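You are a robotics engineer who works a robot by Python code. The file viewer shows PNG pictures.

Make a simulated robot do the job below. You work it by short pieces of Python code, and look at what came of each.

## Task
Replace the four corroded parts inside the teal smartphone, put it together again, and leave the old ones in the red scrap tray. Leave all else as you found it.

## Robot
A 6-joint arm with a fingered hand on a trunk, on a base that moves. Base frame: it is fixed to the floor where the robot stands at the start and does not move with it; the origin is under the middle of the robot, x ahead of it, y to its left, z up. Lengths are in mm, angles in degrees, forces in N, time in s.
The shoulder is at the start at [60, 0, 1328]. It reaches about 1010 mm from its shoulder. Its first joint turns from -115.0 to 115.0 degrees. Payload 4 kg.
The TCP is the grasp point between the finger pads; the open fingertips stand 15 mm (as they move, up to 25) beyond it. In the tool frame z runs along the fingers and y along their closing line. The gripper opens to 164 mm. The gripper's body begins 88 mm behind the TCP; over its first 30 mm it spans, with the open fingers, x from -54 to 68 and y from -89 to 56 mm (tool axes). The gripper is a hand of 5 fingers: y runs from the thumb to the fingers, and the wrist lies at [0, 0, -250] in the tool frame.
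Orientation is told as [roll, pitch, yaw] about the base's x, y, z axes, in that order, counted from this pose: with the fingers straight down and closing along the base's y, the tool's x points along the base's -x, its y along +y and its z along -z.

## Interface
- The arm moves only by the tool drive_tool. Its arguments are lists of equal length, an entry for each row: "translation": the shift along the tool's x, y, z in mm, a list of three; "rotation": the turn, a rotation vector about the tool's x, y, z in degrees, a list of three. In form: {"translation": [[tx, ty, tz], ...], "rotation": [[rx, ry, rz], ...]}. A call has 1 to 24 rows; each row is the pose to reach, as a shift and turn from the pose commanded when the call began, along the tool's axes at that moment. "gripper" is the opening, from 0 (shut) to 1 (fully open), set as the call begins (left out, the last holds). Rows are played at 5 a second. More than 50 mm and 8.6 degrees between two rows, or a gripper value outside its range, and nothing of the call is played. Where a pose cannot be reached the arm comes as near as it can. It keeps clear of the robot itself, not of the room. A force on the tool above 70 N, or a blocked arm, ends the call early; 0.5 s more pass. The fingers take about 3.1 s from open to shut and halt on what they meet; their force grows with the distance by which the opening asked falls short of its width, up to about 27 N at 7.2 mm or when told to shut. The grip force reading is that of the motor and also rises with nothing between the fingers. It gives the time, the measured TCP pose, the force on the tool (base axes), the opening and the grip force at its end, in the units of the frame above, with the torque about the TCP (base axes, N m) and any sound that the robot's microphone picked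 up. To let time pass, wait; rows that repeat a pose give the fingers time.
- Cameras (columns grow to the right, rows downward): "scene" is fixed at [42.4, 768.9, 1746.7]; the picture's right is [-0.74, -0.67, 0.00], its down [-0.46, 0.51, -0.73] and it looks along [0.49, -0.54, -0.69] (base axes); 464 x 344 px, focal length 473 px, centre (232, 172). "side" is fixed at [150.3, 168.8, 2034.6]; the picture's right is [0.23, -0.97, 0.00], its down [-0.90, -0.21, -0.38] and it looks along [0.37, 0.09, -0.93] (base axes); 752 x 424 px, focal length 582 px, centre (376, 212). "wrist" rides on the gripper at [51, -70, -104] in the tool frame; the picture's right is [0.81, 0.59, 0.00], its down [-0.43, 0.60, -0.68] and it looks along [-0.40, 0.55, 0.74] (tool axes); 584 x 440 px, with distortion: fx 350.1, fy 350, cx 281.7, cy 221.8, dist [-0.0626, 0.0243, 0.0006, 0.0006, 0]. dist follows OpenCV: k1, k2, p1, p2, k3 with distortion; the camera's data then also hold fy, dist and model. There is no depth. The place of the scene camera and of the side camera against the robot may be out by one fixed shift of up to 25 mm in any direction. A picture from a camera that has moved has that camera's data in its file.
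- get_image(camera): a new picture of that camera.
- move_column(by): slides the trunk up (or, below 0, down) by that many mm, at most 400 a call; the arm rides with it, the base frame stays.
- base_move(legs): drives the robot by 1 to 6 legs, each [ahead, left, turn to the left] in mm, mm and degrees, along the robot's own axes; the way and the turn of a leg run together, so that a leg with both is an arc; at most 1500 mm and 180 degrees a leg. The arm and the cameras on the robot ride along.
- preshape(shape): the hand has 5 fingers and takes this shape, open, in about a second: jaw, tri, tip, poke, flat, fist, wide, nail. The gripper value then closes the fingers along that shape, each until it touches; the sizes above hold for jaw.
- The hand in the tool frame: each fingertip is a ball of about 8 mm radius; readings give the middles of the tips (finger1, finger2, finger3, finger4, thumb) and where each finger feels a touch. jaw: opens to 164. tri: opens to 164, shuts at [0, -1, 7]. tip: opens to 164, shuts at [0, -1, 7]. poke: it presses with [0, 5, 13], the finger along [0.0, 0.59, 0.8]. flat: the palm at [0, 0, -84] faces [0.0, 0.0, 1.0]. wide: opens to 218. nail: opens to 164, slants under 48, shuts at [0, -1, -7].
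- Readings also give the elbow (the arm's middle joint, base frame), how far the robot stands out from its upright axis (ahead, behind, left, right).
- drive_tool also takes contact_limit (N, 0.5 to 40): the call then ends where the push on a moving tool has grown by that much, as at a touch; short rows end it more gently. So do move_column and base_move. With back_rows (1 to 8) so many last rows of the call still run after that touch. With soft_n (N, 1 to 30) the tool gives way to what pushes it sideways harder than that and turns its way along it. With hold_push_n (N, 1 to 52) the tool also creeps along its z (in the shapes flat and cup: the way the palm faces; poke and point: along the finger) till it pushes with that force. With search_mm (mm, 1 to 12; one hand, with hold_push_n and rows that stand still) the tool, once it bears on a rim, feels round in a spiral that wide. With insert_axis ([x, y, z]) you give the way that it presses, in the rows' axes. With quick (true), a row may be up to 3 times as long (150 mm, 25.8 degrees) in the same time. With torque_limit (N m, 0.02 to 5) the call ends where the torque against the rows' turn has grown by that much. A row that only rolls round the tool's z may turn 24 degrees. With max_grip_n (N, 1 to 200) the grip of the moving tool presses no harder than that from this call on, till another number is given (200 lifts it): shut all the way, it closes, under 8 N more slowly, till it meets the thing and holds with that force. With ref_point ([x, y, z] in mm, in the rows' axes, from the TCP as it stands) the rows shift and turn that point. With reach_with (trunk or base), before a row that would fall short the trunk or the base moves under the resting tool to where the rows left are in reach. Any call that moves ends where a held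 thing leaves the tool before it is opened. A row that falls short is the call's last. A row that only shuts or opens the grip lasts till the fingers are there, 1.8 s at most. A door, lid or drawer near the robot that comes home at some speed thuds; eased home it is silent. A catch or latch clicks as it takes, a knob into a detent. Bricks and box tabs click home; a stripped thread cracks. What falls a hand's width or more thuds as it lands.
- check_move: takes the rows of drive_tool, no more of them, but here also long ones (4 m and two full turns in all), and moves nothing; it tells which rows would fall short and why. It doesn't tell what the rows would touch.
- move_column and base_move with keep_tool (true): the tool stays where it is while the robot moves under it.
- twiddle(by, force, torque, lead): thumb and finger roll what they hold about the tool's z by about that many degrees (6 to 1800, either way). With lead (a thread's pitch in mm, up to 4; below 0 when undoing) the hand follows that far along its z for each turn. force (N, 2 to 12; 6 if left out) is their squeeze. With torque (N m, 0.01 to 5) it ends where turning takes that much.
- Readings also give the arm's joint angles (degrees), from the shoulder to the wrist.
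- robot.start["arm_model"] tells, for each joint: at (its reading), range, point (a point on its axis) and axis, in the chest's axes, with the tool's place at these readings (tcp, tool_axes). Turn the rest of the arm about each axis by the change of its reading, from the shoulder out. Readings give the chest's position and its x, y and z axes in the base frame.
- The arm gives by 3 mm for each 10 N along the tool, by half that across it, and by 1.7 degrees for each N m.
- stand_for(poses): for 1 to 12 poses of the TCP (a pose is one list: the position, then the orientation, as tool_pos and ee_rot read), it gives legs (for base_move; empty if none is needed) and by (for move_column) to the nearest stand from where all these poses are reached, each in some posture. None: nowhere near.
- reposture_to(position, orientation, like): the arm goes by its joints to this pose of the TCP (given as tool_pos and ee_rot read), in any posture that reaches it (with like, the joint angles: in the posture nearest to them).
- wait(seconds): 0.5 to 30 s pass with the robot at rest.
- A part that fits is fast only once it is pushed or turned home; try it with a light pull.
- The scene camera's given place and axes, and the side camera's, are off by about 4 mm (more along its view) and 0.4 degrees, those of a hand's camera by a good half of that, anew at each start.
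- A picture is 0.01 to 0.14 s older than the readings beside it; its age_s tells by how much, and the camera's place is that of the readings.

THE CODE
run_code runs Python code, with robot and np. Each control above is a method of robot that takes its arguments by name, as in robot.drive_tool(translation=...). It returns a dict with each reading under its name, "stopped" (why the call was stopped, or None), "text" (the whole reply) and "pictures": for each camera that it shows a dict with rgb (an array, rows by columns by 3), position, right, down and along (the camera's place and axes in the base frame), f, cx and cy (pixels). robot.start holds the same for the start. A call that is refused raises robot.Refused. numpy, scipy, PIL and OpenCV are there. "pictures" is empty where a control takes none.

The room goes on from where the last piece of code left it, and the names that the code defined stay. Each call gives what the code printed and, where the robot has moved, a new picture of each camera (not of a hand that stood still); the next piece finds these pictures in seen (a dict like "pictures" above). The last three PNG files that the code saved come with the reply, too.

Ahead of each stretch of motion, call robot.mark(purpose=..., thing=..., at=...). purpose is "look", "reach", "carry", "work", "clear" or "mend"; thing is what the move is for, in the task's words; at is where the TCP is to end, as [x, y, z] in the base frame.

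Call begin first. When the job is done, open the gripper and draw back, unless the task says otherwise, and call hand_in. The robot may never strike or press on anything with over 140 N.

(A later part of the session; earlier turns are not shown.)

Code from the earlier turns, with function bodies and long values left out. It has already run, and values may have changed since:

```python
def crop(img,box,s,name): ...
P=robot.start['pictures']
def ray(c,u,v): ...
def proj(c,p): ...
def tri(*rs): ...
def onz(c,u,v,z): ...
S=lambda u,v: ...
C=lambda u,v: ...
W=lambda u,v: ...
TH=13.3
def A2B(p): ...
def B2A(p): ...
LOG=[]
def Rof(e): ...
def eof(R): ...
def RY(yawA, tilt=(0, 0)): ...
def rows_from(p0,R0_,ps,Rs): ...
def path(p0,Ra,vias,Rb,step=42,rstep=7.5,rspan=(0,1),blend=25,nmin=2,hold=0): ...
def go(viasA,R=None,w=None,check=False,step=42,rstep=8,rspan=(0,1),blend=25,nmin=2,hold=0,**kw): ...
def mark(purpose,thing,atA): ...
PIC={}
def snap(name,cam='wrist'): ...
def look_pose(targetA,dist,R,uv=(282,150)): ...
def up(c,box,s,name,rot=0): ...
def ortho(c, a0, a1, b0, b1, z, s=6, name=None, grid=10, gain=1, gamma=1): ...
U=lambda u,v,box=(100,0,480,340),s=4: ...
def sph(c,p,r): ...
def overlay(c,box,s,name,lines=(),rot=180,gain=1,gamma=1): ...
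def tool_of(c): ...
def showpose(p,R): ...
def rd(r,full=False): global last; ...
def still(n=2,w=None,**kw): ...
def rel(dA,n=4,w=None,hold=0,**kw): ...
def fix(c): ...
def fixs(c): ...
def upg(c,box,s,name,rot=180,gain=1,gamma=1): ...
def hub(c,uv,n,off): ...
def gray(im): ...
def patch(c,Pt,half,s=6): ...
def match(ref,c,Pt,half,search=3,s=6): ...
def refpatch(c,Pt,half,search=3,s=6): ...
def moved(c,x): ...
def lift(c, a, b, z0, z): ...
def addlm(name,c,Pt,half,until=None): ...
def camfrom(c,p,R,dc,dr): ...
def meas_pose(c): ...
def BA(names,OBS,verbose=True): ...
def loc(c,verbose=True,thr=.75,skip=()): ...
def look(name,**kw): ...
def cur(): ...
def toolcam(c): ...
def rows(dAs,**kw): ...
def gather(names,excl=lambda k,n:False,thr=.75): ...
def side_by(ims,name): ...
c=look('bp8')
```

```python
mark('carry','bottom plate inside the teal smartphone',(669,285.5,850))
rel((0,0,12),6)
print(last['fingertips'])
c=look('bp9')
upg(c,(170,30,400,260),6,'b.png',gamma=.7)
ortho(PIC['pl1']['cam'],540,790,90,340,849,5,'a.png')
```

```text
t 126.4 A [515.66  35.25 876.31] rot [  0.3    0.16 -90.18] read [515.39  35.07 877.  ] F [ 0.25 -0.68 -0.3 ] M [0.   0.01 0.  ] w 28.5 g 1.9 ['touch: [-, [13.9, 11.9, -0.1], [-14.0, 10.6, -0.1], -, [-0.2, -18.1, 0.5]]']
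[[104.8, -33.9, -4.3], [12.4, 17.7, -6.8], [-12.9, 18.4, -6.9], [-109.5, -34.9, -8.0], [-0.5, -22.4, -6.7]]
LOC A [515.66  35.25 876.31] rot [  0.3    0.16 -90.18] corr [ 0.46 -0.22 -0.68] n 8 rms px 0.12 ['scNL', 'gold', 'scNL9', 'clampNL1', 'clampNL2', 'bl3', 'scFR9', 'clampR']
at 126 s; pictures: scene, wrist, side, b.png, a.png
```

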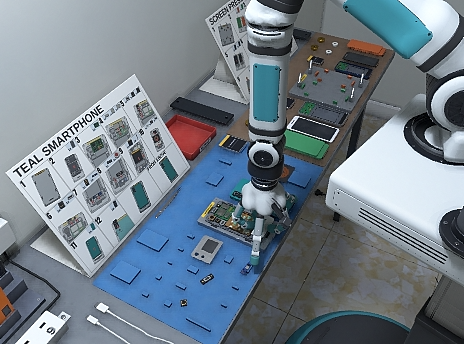

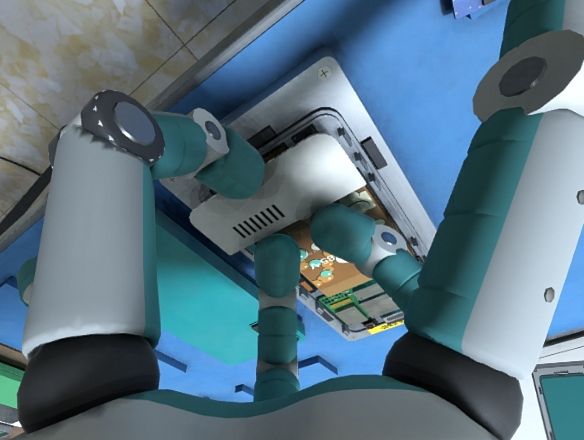

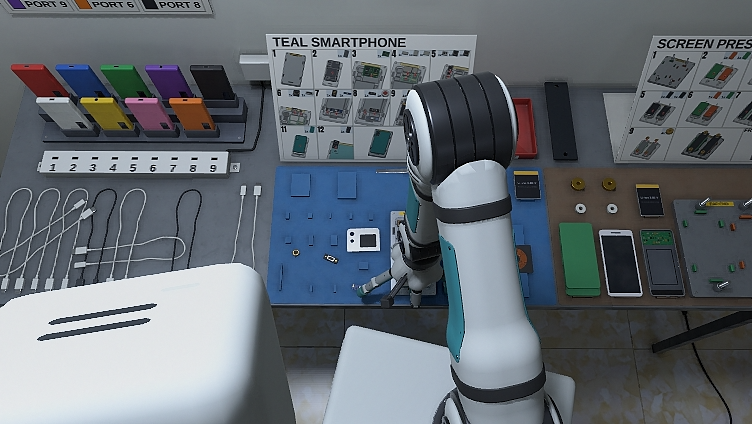

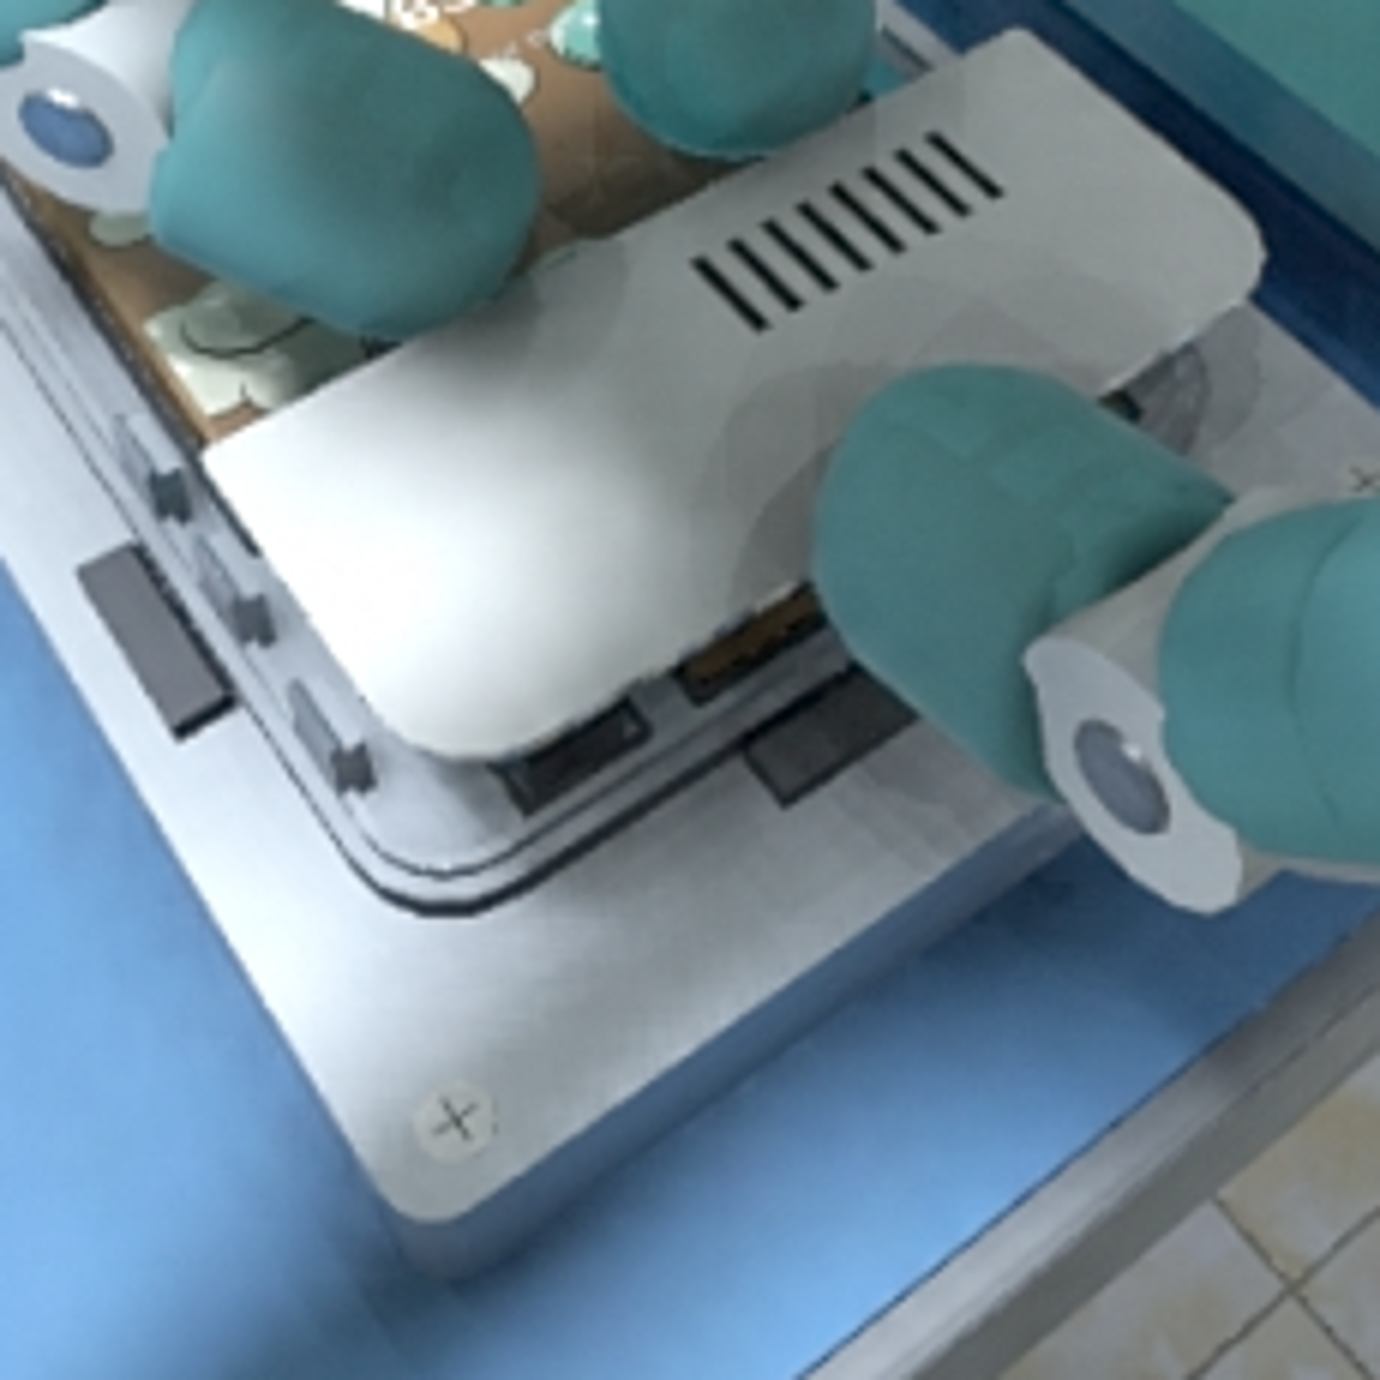

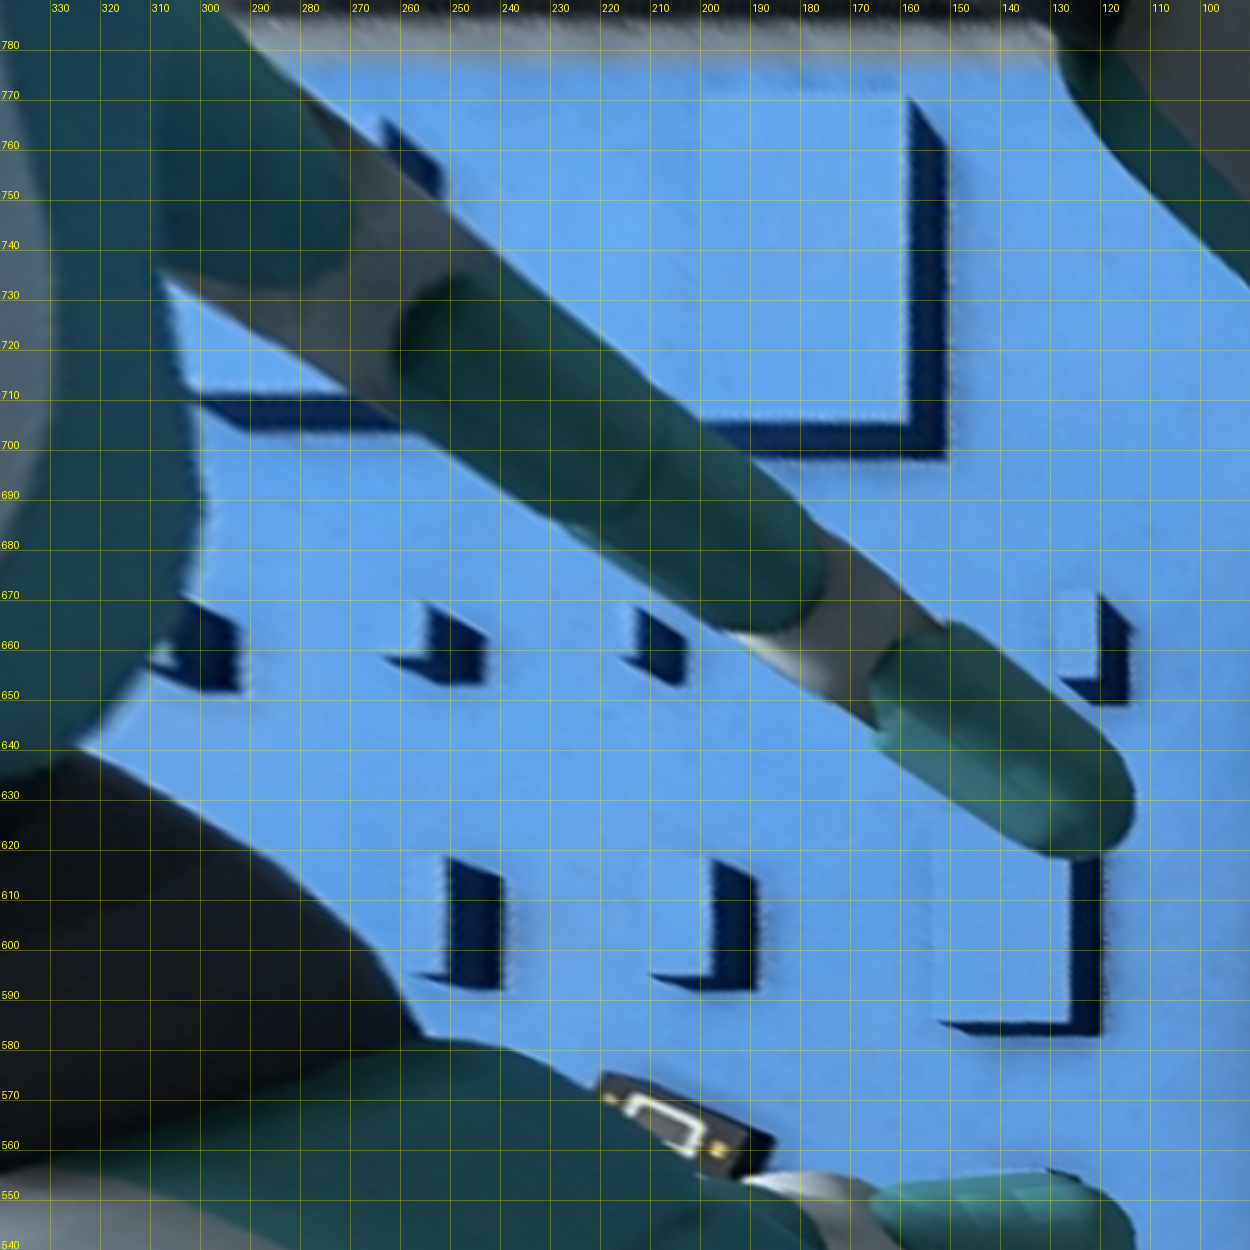

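```python
ortho(fixs(P['side']),460,800,100,450,846,3.6,'a.png',grid=20)
```

```text
at 126 s; pictures: a.png
```

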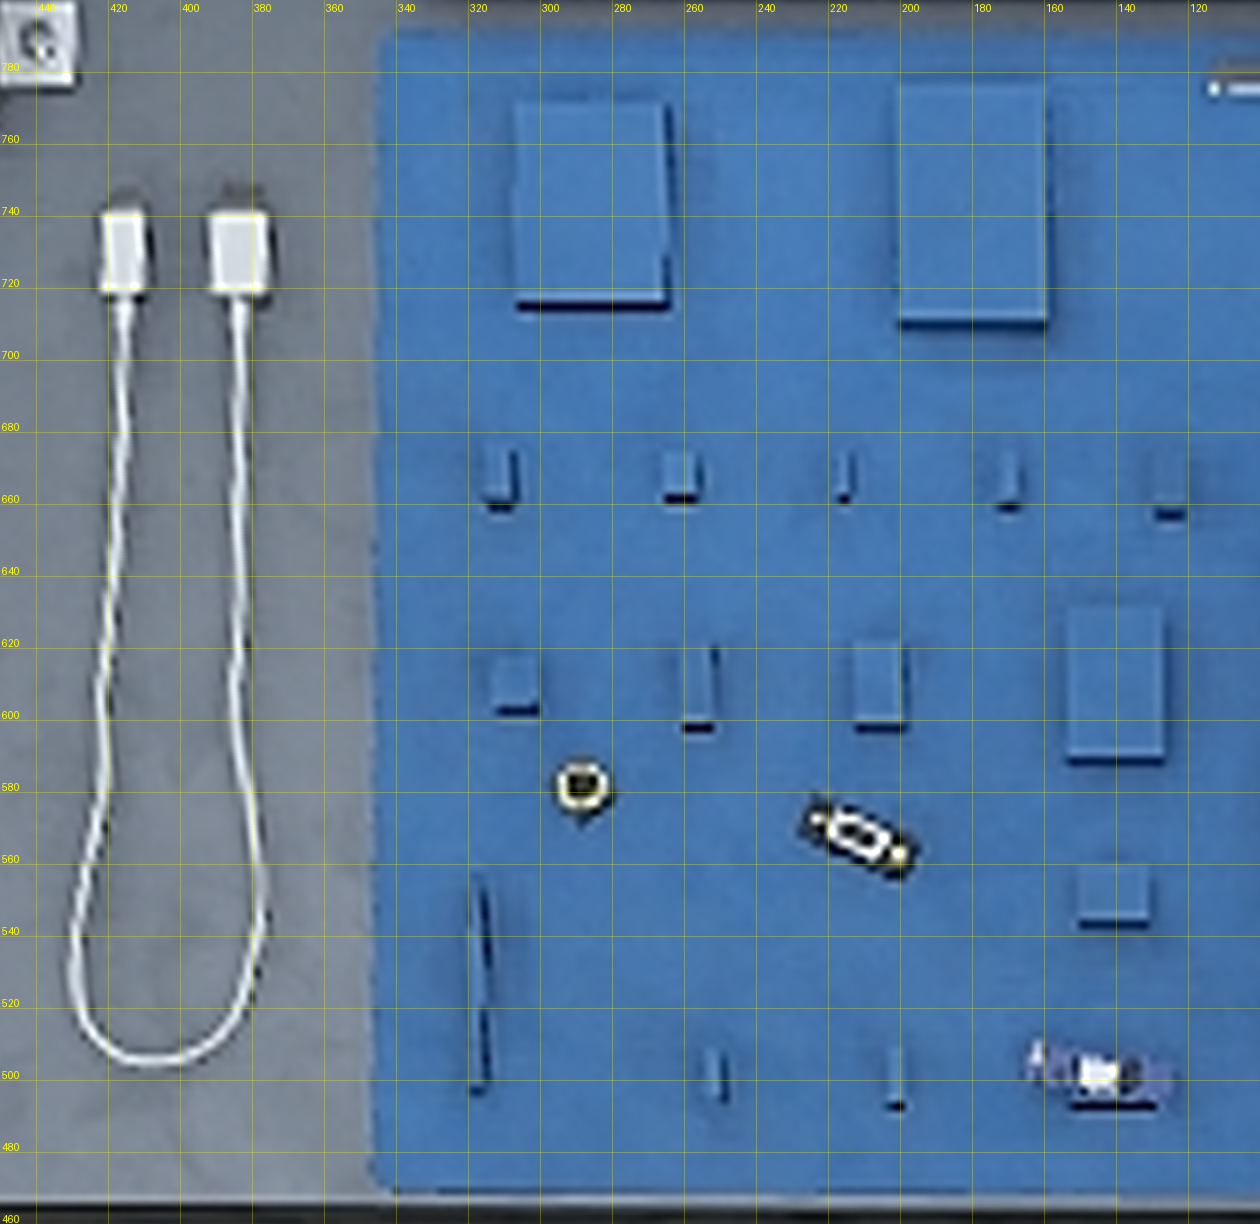

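```python
mark('carry','bottom plate inside the teal smartphone',(668,287,849.3))
go([(516,35,888),(668,287,884),(668,287,857)],RY(-90),step=22,blend=12)
print(last['fingertips'])
c=look('bp10')
ortho(c['cam'],600,720,230,340,849,9,'a.png')
s=snap('side5','side'); ortho(fixs(s),470,690,-30,100,863,6,'b.png')
```

```text
t 130.9 A [665.6  288.68 858.15] rot [  0.01   0.38 -89.67] read [665.33 288.58 857.3 ] F [ 0.36  0.22 -0.4 ] M [ 0.01 -0.   -0.02] w 28.1 g 2.2 ['touch: [-, -, [-14.1, 11.0, 0.2], -, [-0.5, -16.6, -1.3]]']
[[104.8, -33.9, -4.3], [12.3, 16.9, -7.6], [-12.4, 18.6, -6.7], [-109.5, -34.9, -8.0], [-0.2, -21.9, -8.1]]
LOC A [665.7  288.71 858.07] rot [  0.01   0.38 -89.66] corr [0.55 0.04 0.12] n 1 rms px 0.05 ['labL']
at 131 s; pictures: scene, wrist, side, a.png, b.png
```

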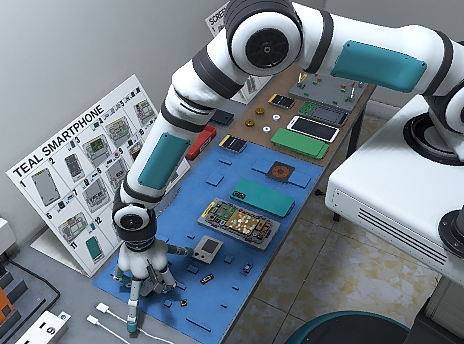

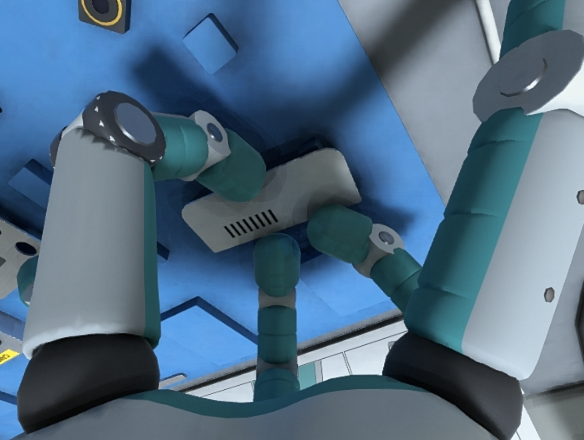

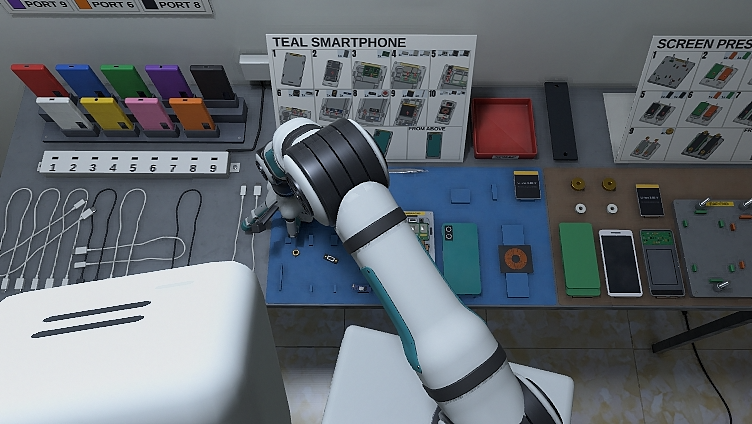

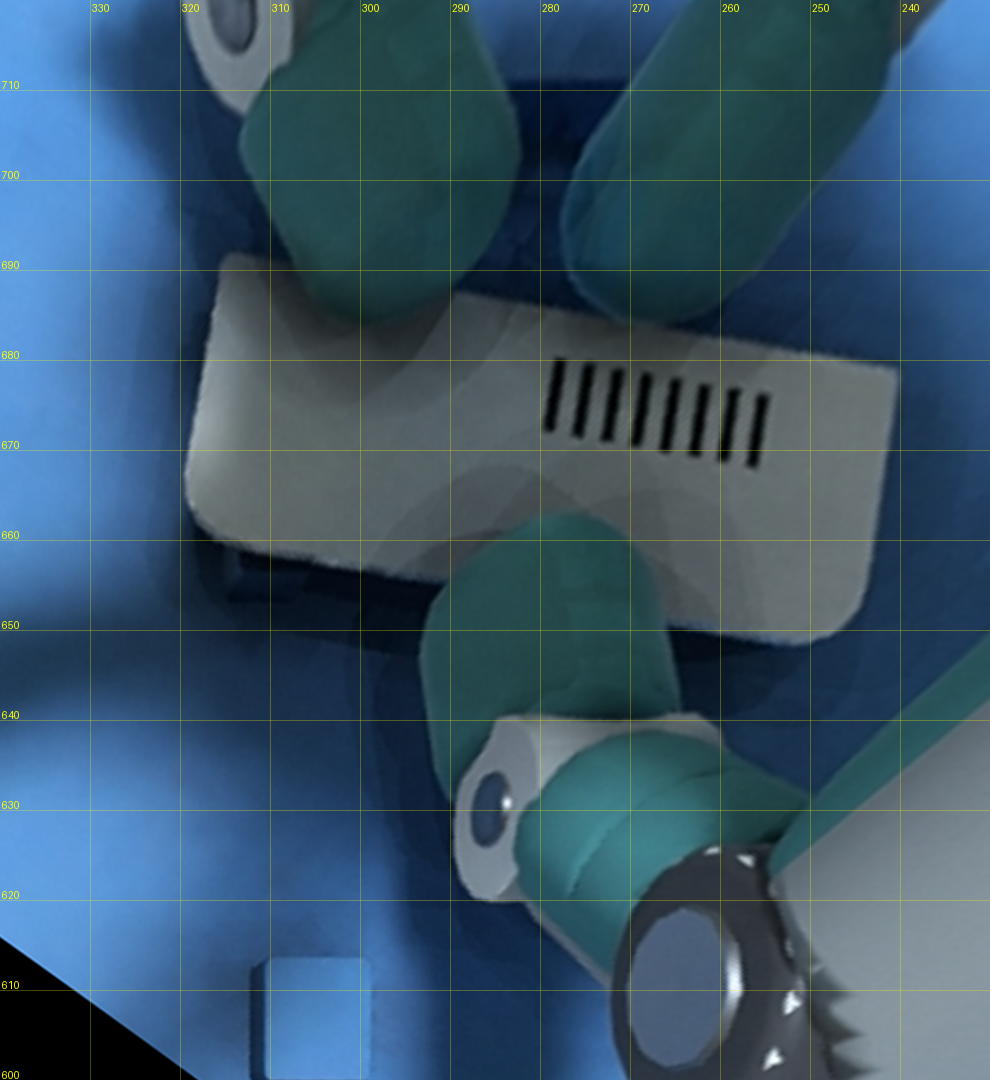

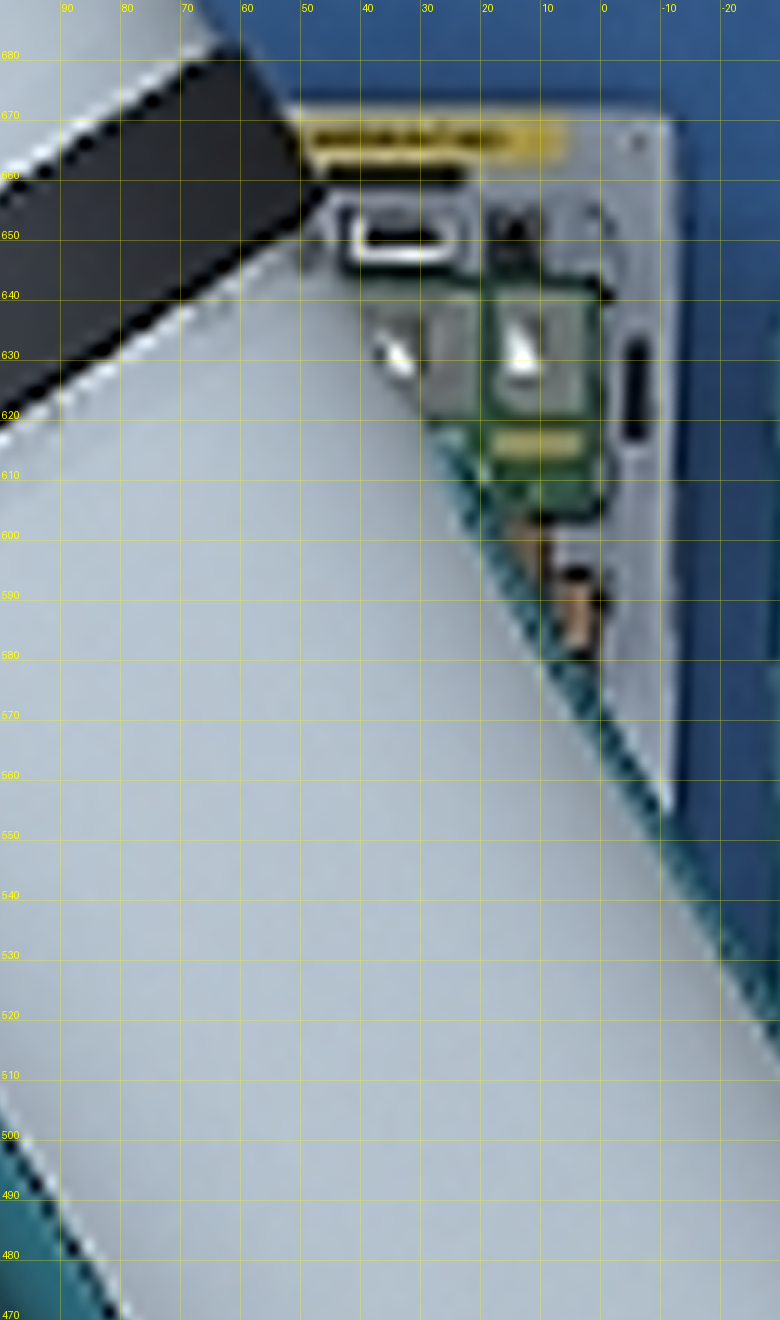

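```python
rel((2,-0.7,-8.2),5,contact_limit=1.5)
print(last['fingertips'])
c=look('bp11')
```

```text
t 132.2 A [667.42 287.74 849.43] rot [  0.01   0.41 -89.71] read [667.67 288.03 849.3 ] F [-0.3   0.48  1.4 ] M [-0.03 -0.02  0.02] w 28.1 g 2.3 ['touch: [-, -, [-13.7, 10.3, 0.0], -, [-0.7, -16.9, -1.4]]']
[[104.8, -33.9, -4.3], [12.3, 16.9, -7.6], [-12.4, 18.6, -6.7], [-109.5, -34.9, -8.0], [-0.2, -21.9, -8.1]]
LOC A [667.42 287.74 849.43] rot [  0.01   0.41 -89.71] corr [0. 0. 0.] n 0 rms px -1.00 []
at 132 s; pictures: scene, wrist, side
```

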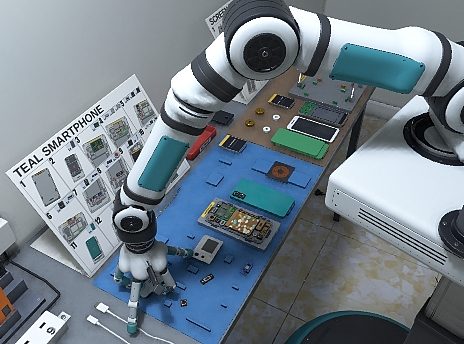

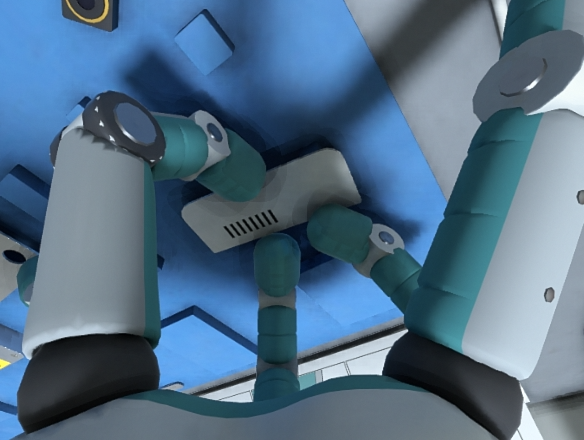

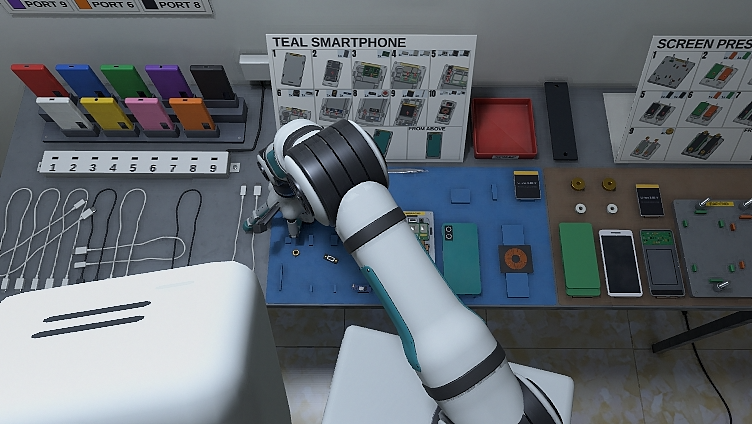

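```python
p,R=cur(); pA=B2A(p); print(pA)
mark('clear','bottom plate',(pA[0],pA[1],pA[2]+30))
still(2,w=40)
rows([(0,0,5),(0,0,15),(0,0,30)])
c=look('bp12')
ortho(c['cam'],620,710,230,340,850,6,'a.png')
```

```text
[667.42 287.74 849.43]
t 133.5 A [667.41 287.64 849.28] rot [  0.01   0.41 -89.7 ] read [667.65 287.93 849.1 ] F [-0.22  0.36  0.1 ] M [ 0.01 -0.02 -0.01] w 38.9 g 0.0 ['mean force: [0.06, 0.2, 0.11]']
t 134.5 A [667.62 287.1  880.14] rot [  0.04   0.38 -89.66] read [667.8  287.28 880.4 ] F [0.04 0.61 0.6 ] M [ 0.01 -0.01  0.02] w 39.6 g 0.0 []
LOC A [667.62 287.1  880.14] rot [  0.04   0.38 -89.66] corr [0. 0. 0.] n 0 rms px -1.00 []
at 135 s; pictures: scene, wrist, side, a.png
```

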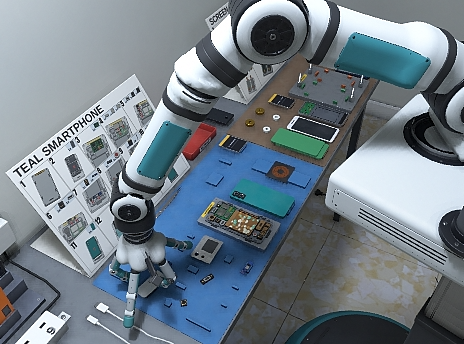

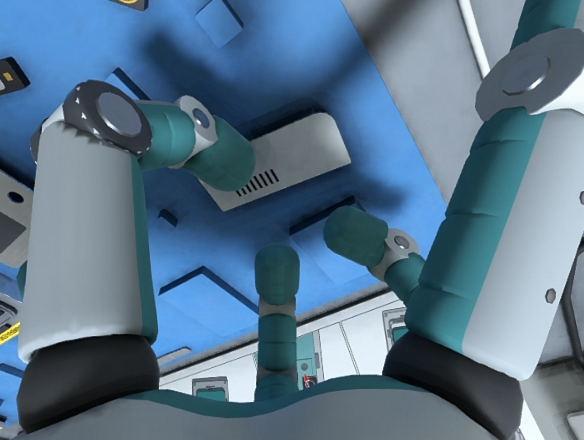

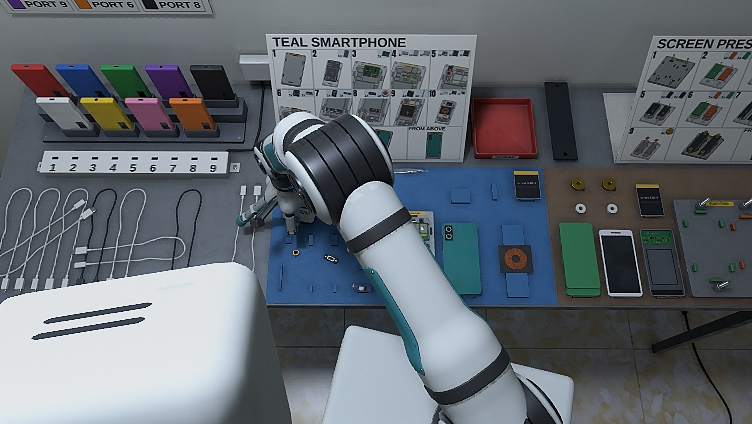

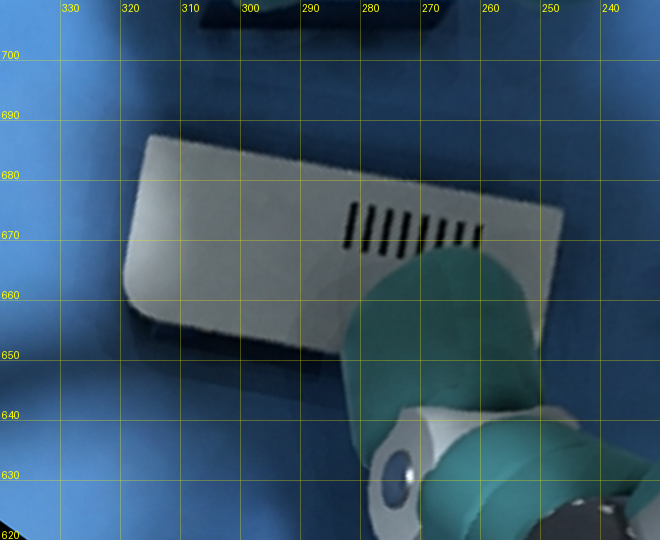

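```python
for n in ['bp6','bp7','bp8','bp9','bp10','co11','co12','co13','bp1','bp2']:
    c=PIC[n]; print(n, B2A(c['tool_pos']).round(1), 'cam' in c, c['width'])
ims=[ortho(PIC[n]['cam'],490,670,-15,85,862,5,'',10,gamma=.7) for n in ['bp8','bp9'] if 'cam' in PIC[n]]
side_by(ims,'a.png')
up(PIC['card2'],(0,0,584,440),2,'b.png',180)
up(PIC['card1'],(0,0,584,440),2,'c.png',180)
```

```text
bp6 [513.9  36.1 862.5] True 41.2
bp7 [515.8  35.7 864.3] True 41.2
bp8 [515.8  35.7 864.3] True 28.9
bp9 [515.4  35.1 877. ] True 28.5
bp10 [665.3 288.6 857.3] True 28.1
co11 [568.4  57.8 879.5] True 55.3
co12 [ 566.2 -162.2  869.9] True 55.2
co13 [ 565.4 -164.5  894.5] True 100.0
bp1 [522.   33.4 889.8] True 32.7
bp2 [521.9  34.7 879.1] True 32.7
at 135 s; pictures: a.png, b.png, c.png
```

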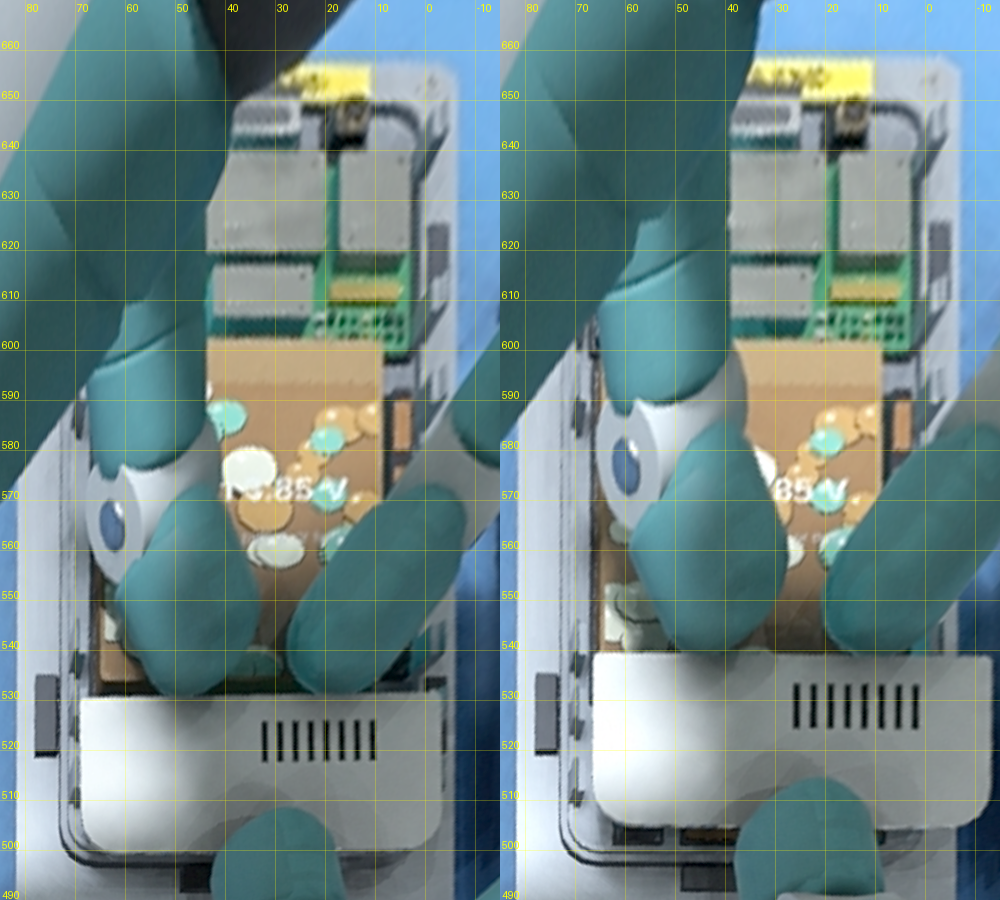

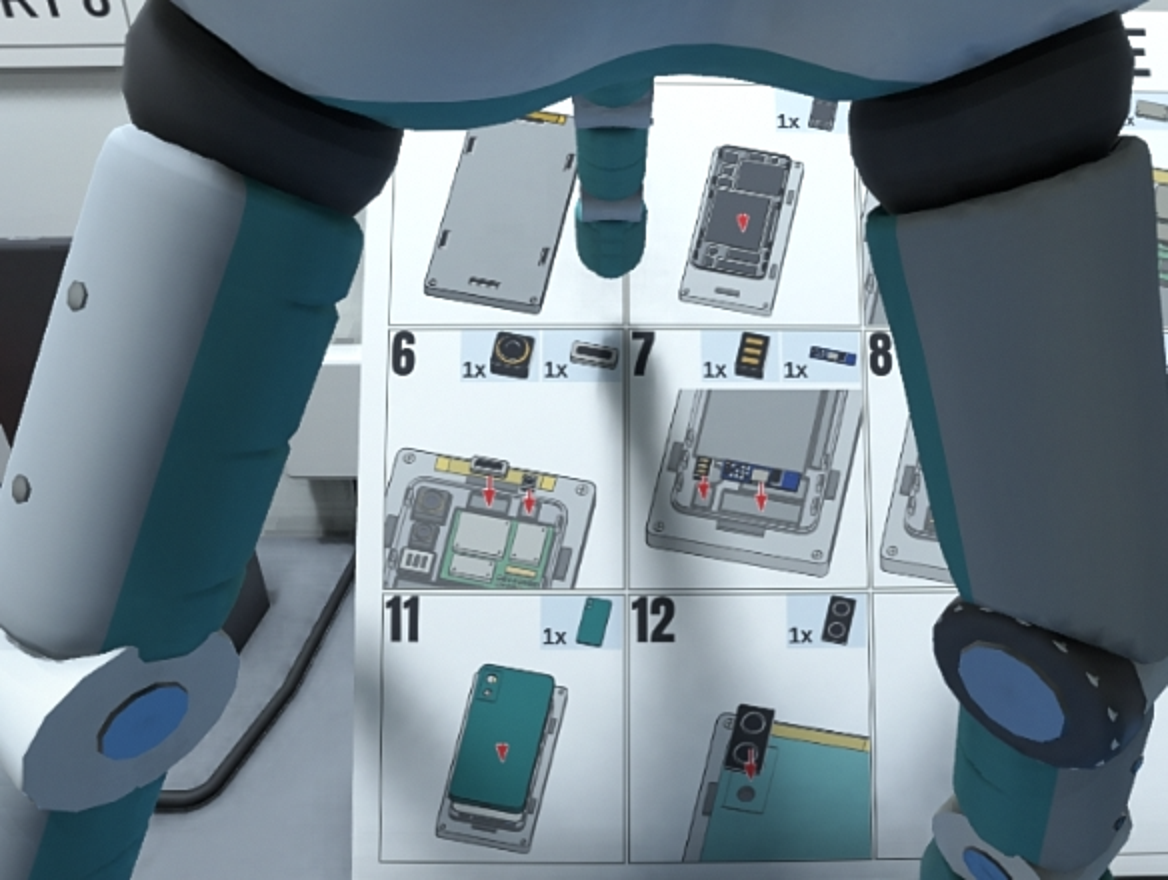

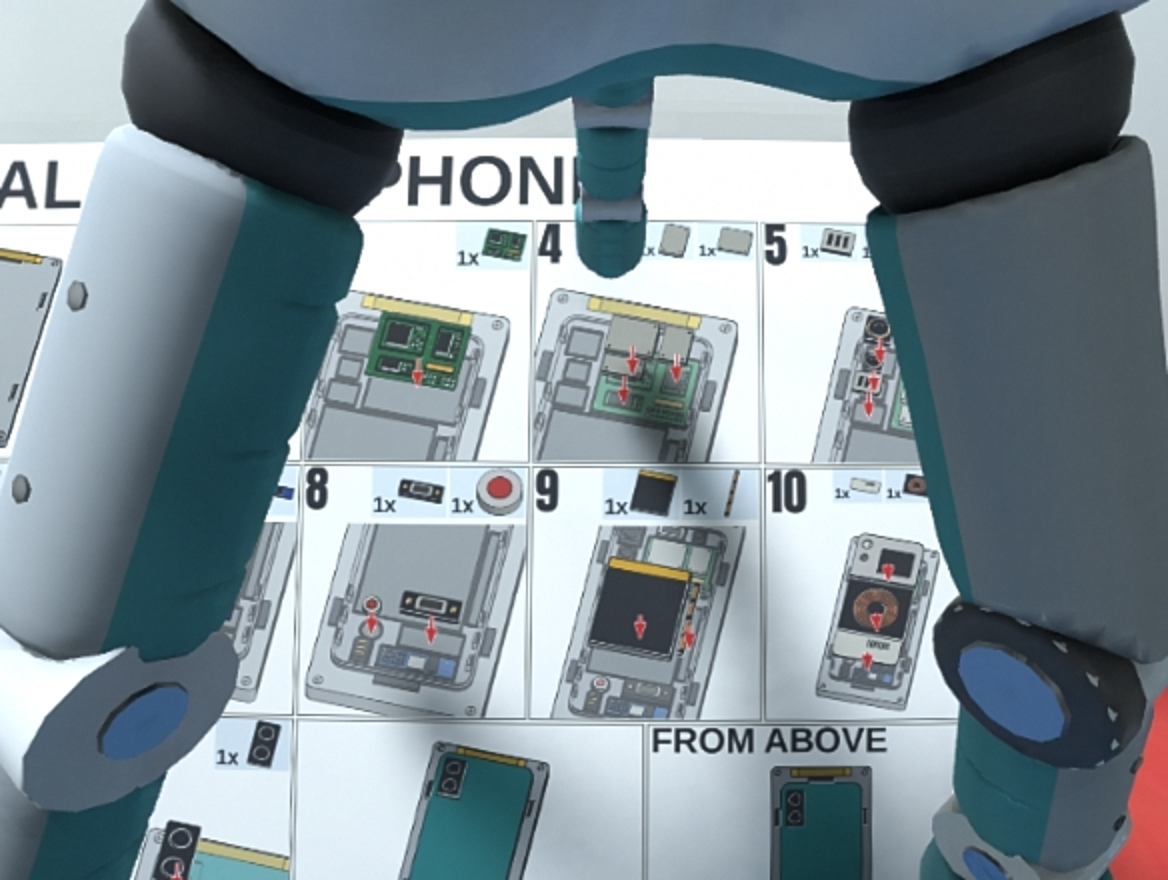

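```python
print(last['text'])
def tips_tool(r):
    p,R=meas_pose(r); return {k:(R.T@(np.array(v)-p)).round(1) for k,v in r['fingertips'].items()}
for r in LOG:
    if r.get('shape')=='nail' or 'nail' in r['text']:
        try:
            t=tips_tool(r); print(r['time'],r['width'],t['thumb'],t['finger2'],t['finger3'],t['finger1'])
        except Exception as e: print(e, r['fingertips']); break
```

```text
time: 134.5
tool_pos: [583.8, 433.2, 880.4]
ee_rot: [0.0, 0.4, -76.4]
force: [-0.1, 0.6, 0.6]
moment: [0.01, -0.01, 0.02]
width: 39.6
grasp_force: 0.0
shape: nail
fingertips: [[113.1, -36.5, -11.7], [16.3, 22.8, -6.6], [-17.4, 22.6, -7.3], [-109.5, -34.9, -8.0], [0.1, -27.5, -7.6]]
joint angles: [-47.4, 61.5, 0.0, 88.5, 0.8, 29.7, 33.2]
elbow: [421.3, 255.8, 1463.7]
joints allow a turn about the tool's z of: [140.0, -200.0]
trunk travel left (down, up): [-856.0, 134.0]
robot x, y, heading: [142.5, 12.3, 0.3]
stands out: [521.0, 336.0, 535.0, 308.0]
chest position: [142.6, 15.2, 1328.4]
chest axes: [[1.0, 0.0012, -0.0012], [-0.0012, 1.0, -0.0026], [0.0012, 0.0026, 1.0]]
'right' [[112.3, -36.6, -10.0], [52.9, 72.9, 6.8], [-53.7, 72.8, 7.3], [-112.2, -36.4, -10.2], [0.2, -90.3, 6.7]]
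at 135 s; pictures: none, as the robot has not moved
```

```python
print(type(last['fingertips']), last.keys())
import re
def tipsT(r):
    m=re.search(r'fingertips: (\[\[.*?\]\])',r['text']); return np.array(eval(m.group(1)))
for r in LOG:
    if 'shape: nail' in r['text']:
        t=tipsT(r); print(r['time'],r['width'],r['grasp_force'],t[4],t[1],t[2],t[0])
print()
for r in LOG:
    if 'shape: tri' in r['text'] and r['width']<110:
        t=tipsT(r); print(r['time'],r['width'],r['grasp_force'],t[4],t[1],t[2],t[0])
```

```text
<class 'list'> dict_keys(['stopped', 'text', 'time', 'tool_pos', 'ee_rot', 'force', 'moment', 'width', 'grasp_force', 'shape', 'fingertips', 'joint angles', 'elbow', "joints allow a turn about the tool's z of", 'trunk travel left (down, up)', 'robot x, y, heading', 'stands out', 'chest position', 'chest axes', 'pictures'])
2.9 164.1 0.0 [  0.2 -90.3   6.7] [52.9 72.9  6.8] [-53.7  72.8   7.3] [112.3 -36.6 -10. ]
6.9 163.8 0.1 [  0.2 -90.3   6.7] [52.9 72.9  6.8] [-53.7  72.8   7.3] [113.4 -36.8 -10.5]
8.8 163.8 0.0 [  0.2 -90.3   6.7] [52.9 72.9  6.8] [-53.7  72.8   7.3] [113.4 -36.8 -10.5]
11.3 99.3 0.1 [ -0.7 -58.3   7.3] [33.3 47.4  7.1] [-34.6  47.3   7.6] [110.3 -36.2  -8.6]
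12.3 99.4 0.2 [ -0.7 -58.3   7.3] [33.3 47.4  7.1] [-34.6  47.3   7.6] [110.3 -36.2  -8.6]
13.3 99.6 0.0 [ -0.7 -58.3   7.3] [33.3 47.4  7.1] [-34.6  47.3   7.6] [110.3 -36.2  -8.6]
14.4 86.9 14.0 [  0.  -51.4   5.9] [30.  42.2  6.9] [-30.6  40.5   6.6] [110.3 -36.2  -8.6]
16.4 69.4 14.3 [  0.3 -42.2   5.4] [21.6 33.8  4.5] [-22.1  35.    4.7] [100.4 -31.4  -0.8]
42.0 156.0 0.0 [  0.3 -89.2   6.9] [52.4 72.3  7. ] [-51.8  72.1   5.9] [113.  -35.8 -11.4]
45.4 48.3 0.0 [  0.2 -31.8  -7.2] [18.7 26.3 -7.8] [-19.1  26.3  -7.3] [113.2 -36.1 -10.9]
115.2 156.4 0.0 [  0.  -88.4   7.2] [50.5 70.3  8.2] [-51.1  70.    8.3] [112.3 -35.9 -10.2]
120.2 41.2 0.1 [  0.7 -29.1  -6.8] [16.5 22.9 -8.2] [-16.9  23.8  -7. ] [113.4 -36.5 -10.7]
122.2 41.2 0.1 [  0.7 -29.1  -6.8] [16.5 22.9 -8.2] [-17.1  23.6  -7.2] [113.4 -36.5 -10.7]
122.7 41.2 0.2 [  0.7 -29.1  -6.8] [16.5 22.9 -8.2] [-17.1  23.6  -7.2] [113.4 -36.5 -10.7]
124.9 28.9 2.2 [ -0.5 -22.4  -6.7] [12.4 17.7 -6.8] [-12.3  18.1  -7.5] [104.8 -33.9  -4.3]
126.4 28.5 1.9 [ -0.5 -22.4  -6.7] [12.4 17.7 -6.8] [-12.9  18.4  -6.9] [104.8 -33.9  -4.3]
130.9 28.1 2.2 [ -0.2 -21.9  -8.1] [12.3 16.9 -7.6] [-12.4  18.6  -6.7] [104.8 -33.9  -4.3]
132.2 28.1 2.3 [ -0.2 -21.9  -8.1] [12.3 16.9 -7.6] [-12.4  18.6  -6.7] [104.8 -33.9  -4.3]
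133.5 38.9 0.0 [  0.1 -27.5  -7.6] [16.  22.5 -7.9] [-17.4  22.6  -7.3] [104.8 -33.9  -4.3]
134.5 39.6 0.0 [  0.1 -27.5  -7.6] [16.3 22.8 -6.6] [-17.4  22.6  -7.3] [113.1 -36.5 -11.7]

19.4 100.4 0.1 [  0.2 -59.1   7.2] [33.7 45.4  5.6] [-33.4  46.6   6.4] [112.  -37.8 -10.8]
20.4 92.7 0.1 [  0.4 -57.6   6.5] [29.9 42.   6.7] [-29.5  42.3   6.5] [112.9 -36.2 -11.6]
22.2 84.6 27.0 [  0.1 -51.    6.2] [23.4 43.3  6.5] [-23.4  42.3   5.8] [ 96.3 -31.    1.9]
24.0 87.6 3.6 [  0.3 -53.1   6. ] [26.7 41.7  7.2] [-27.3  42.3   5.3] [102.9 -32.3  -2.4]
29.1 82.3 5.7 [ -0.4 -49.    6.4] [27.2 38.6  5.7] [-25.8  39.3   6.1] [ 98.5 -31.9   1.1]
30.2 81.7 3.8 [ -0.3 -50.    6.3] [26.4 37.9  6.8] [-25.7  37.6   7. ] [100.2 -32.3  -0.2]
31.3 78.0 27.0 [ -0.8 -49.    5.6] [24.2 36.5  5.6] [-24.7  36.5   5.5] [100.3 -33.2   0.4]
32.2 77.9 26.7 [  0.5 -47.8   6.2] [24.2 36.5  5.6] [-24.7  36.5   5.5] [ 93.1 -29.7   4.3]
33.2 77.9 27.1 [ -0.4 -48.8   5.9] [24.2 36.5  5.6] [-24.7  36.5   5.5] [ 89.8 -28.9   5.1]
35.7 77.7 27.1 [ -0.3 -50.8   6.1] [24.1 35.   6.1] [-24.8  35.8   5.6] [ 90.2 -29.7   5.8]
37.4 78.4 26.4 [ -0.3 -50.8   6.1] [25.2 33.9  6.5] [-24.9  34.1   6.4] [ 90.2 -29.7   5.8]
38.9 96.2 0.1 [  0.1 -57.2   6.3] [32.7 44.6  7. ] [-31.9  44.7   6.8] [111.  -35.5 -10.1]
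41.1 94.6 0.0 [ -0.2 -55.2   6.2] [32.7 44.6  7. ] [-31.9  44.7   6.8] [113.  -35.8 -11.4]
50.8 50.6 0.1 [ -0.2 -33.    5.5] [19.1 25.7  6.1] [-18.8  25.8   6.7] [113.2 -36.1 -10.9]
53.1 48.8 0.0 [ -0.5 -32.5   6.9] [19.1 25.7  6.1] [-18.8  25.8   6.7] [113.2 -36.1 -10.9]
55.4 41.1 11.8 [  0.  -30.1   7.4] [15.4 23.2  7.3] [-15.4  23.2   6.8] [ 90.6 -29.    5.4]
57.0 26.1 0.0 [  0.  -21.6   5.8] [13.7 16.5  5.2] [-12.1  16.6   7.1] [110.4 -36.   -9.8]
60.3 62.5 0.0 [ -0.2 -39.3   7. ] [22.6 31.6  6.1] [-23.   31.6   6.6] [113.4 -36.8 -11.1]
61.8 62.8 0.1 [ -0.2 -39.3   7. ] [22.6 31.6  6.1] [-23.   31.6   6.6] [113.4 -36.8 -11.1]
64.6 36.3 3.5 [  0.1 -33.2   6.7] [13.2 20.6  8.5] [-12.1  18.6   7.1] [102.2 -33.1  -2.2]
66.4 36.2 2.8 [  0.4 -33.9   7.7] [13.3 19.7  7.8] [-11.5  17.9   6.8] [ 98.8 -32.8  -0.3]
69.3 36.1 3.5 [  0.4 -33.9   7.7] [13.3 19.7  7.8] [-11.5  17.9   6.8] [ 98.8 -32.8  -0.3]
70.7 36.1 3.5 [  0.4 -33.9   7.7] [13.3 19.7  7.8] [-11.5  17.9   6.8] [ 98.8 -32.8  -0.3]
72.2 36.2 3.7 [  0.4 -33.9   7.7] [13.3 19.7  7.8] [-11.5  17.9   6.8] [ 98.8 -32.8  -0.3]
72.7 36.2 3.3 [  0.4 -33.9   7.7] [13.3 19.7  7.8] [-11.5  17.9   6.8] [ 98.8 -32.8  -0.3]
74.0 55.7 0.1 [  0.8 -35.6   6.8] [20.3 28.8  5.5] [-21.5  28.5   7.2] [113.  -36.9 -10.6]
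78.3 82.8 0.1 [  0.1 -49.7   7. ] [29.1 39.3  6.8] [-28.6  40.1   7.1] [113.  -36.9 -10.6]
79.8 83.0 0.1 [  0.1 -49.7   7. ] [29.1 39.3  6.8] [-28.6  40.1   7.1] [113.  -36.9 -10.6]
83.1 56.7 5.8 [  0.9 -46.6   6. ] [15.1 22.4  8.4] [-15.   20.7   3.2] [ 99.4 -32.6   0.2]
84.1 56.7 6.0 [  0.9 -46.6   6. ] [15.1 22.4  8.4] [-15.   20.7   3.2] [ 99.4 -32.6   0.2]
93.3 68.5 7.9 [  0.3 -62.1   5.7] [12.7 19.9  6.2] [-13.   19.9   6.9] [ 88.9 -29.    4.9]
94.8 64.8 6.1 [ -0.4 -59.5   5.6] [ 9.3 15.7  6.2] [-11.3  16.1   5.2] [ 97.3 -32.9   0.1]
95.8 55.1 8.1 [  0.3 -53.7   5.7] [ 8.7 14.   7.7] [-9.8 15.3  7.7] [ 90.3 -29.2   4.4]
96.7 55.2 8.2 [  0.6 -54.7   6.4] [ 8.7 14.   7.7] [-9.8 14.   6.6] [ 90.3 -29.2   4.4]
97.8 55.3 6.0 [ -0.2 -55.1   5.9] [ 7.9 12.8  5.9] [-8.  12.7  7. ] [ 87.7 -28.8   4.5]
101.4 55.2 5.2 [ -0.2 -55.1   5.9] [ 7.  12.2  6.4] [-8.  12.7  7. ] [ 87.7 -28.8   4.5]
103.3 55.3 6.2 [ -0.2 -55.1   5.9] [ 7.  12.2  6.4] [-8.  12.7  7. ] [ 87.7 -28.8   4.5]
105.6 100.0 0.0 [  0.4 -58.4   7.1] [34.2 47.1  6.9] [-33.1  46.7   7.5] [108.9 -34.9  -8.1]
109.4 32.7 0.1 [ -0.2 -24.3   6.3] [14.2 19.7  6.7] [-15.4  20.2   7.6] [110.2 -34.8  -8. ]
110.8 32.7 0.0 [ -0.2 -24.3   6.3] [14.2 19.7  6.7] [-15.4  20.2   7.6] [110.2 -34.8  -8. ]
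113.3 6.9 0.0 [  0.5 -11.4   5.7] [7.  9.5 6.7] [-6.8  9.8  6.7] [112.3 -35.9 -10.2]
114.3 8.3 0.0 [ -0.7 -11.4   7.3] [7.  9.5 6.7] [-8.1  8.2  6.8] [112.3 -35.9 -10.2]
at 135 s; pictures: none, as the robot has not moved
```

```python
for n,c in PIC.items():
    if 'tool_pos' in c and c['rgb'].shape[0]==440: print(n,B2A(c['tool_pos']).round(0),np.round(c['ee_rot'][2]-TH if 'TH' in globals() and TH>1 else c['ee_rot'][2]),c['width'],'cam' in c)
upg(PIC['co11'],(0,0,584,440),2,'a.png',180,gamma=.7)
upg(PIC['bp1'],(0,0,584,440),2,'b.png',180,gamma=.7)
upg(PIC['bp9'],(0,0,584,440),2,'c.png',180,gamma=.7)
```

```text
w1 [ 539. -327. 1026.] -13.0 164.1 False
Traceback (most recent call last):
  File "code79", line 2, in <module>
    if 'tool_pos' in c and c['rgb'].shape[0]==440: print(n,B2A(c['tool_pos']).round(0),np.round(c['ee_rot'][2]-TH if 'TH' in globals() and TH>1 else c['ee_rot'][2]),c['width'],'cam' in c)
                                                                                                                                                                     ~^^^^^^^^^
KeyError: 'width'
at 135 s; pictures: none, as the robot has not moved
```

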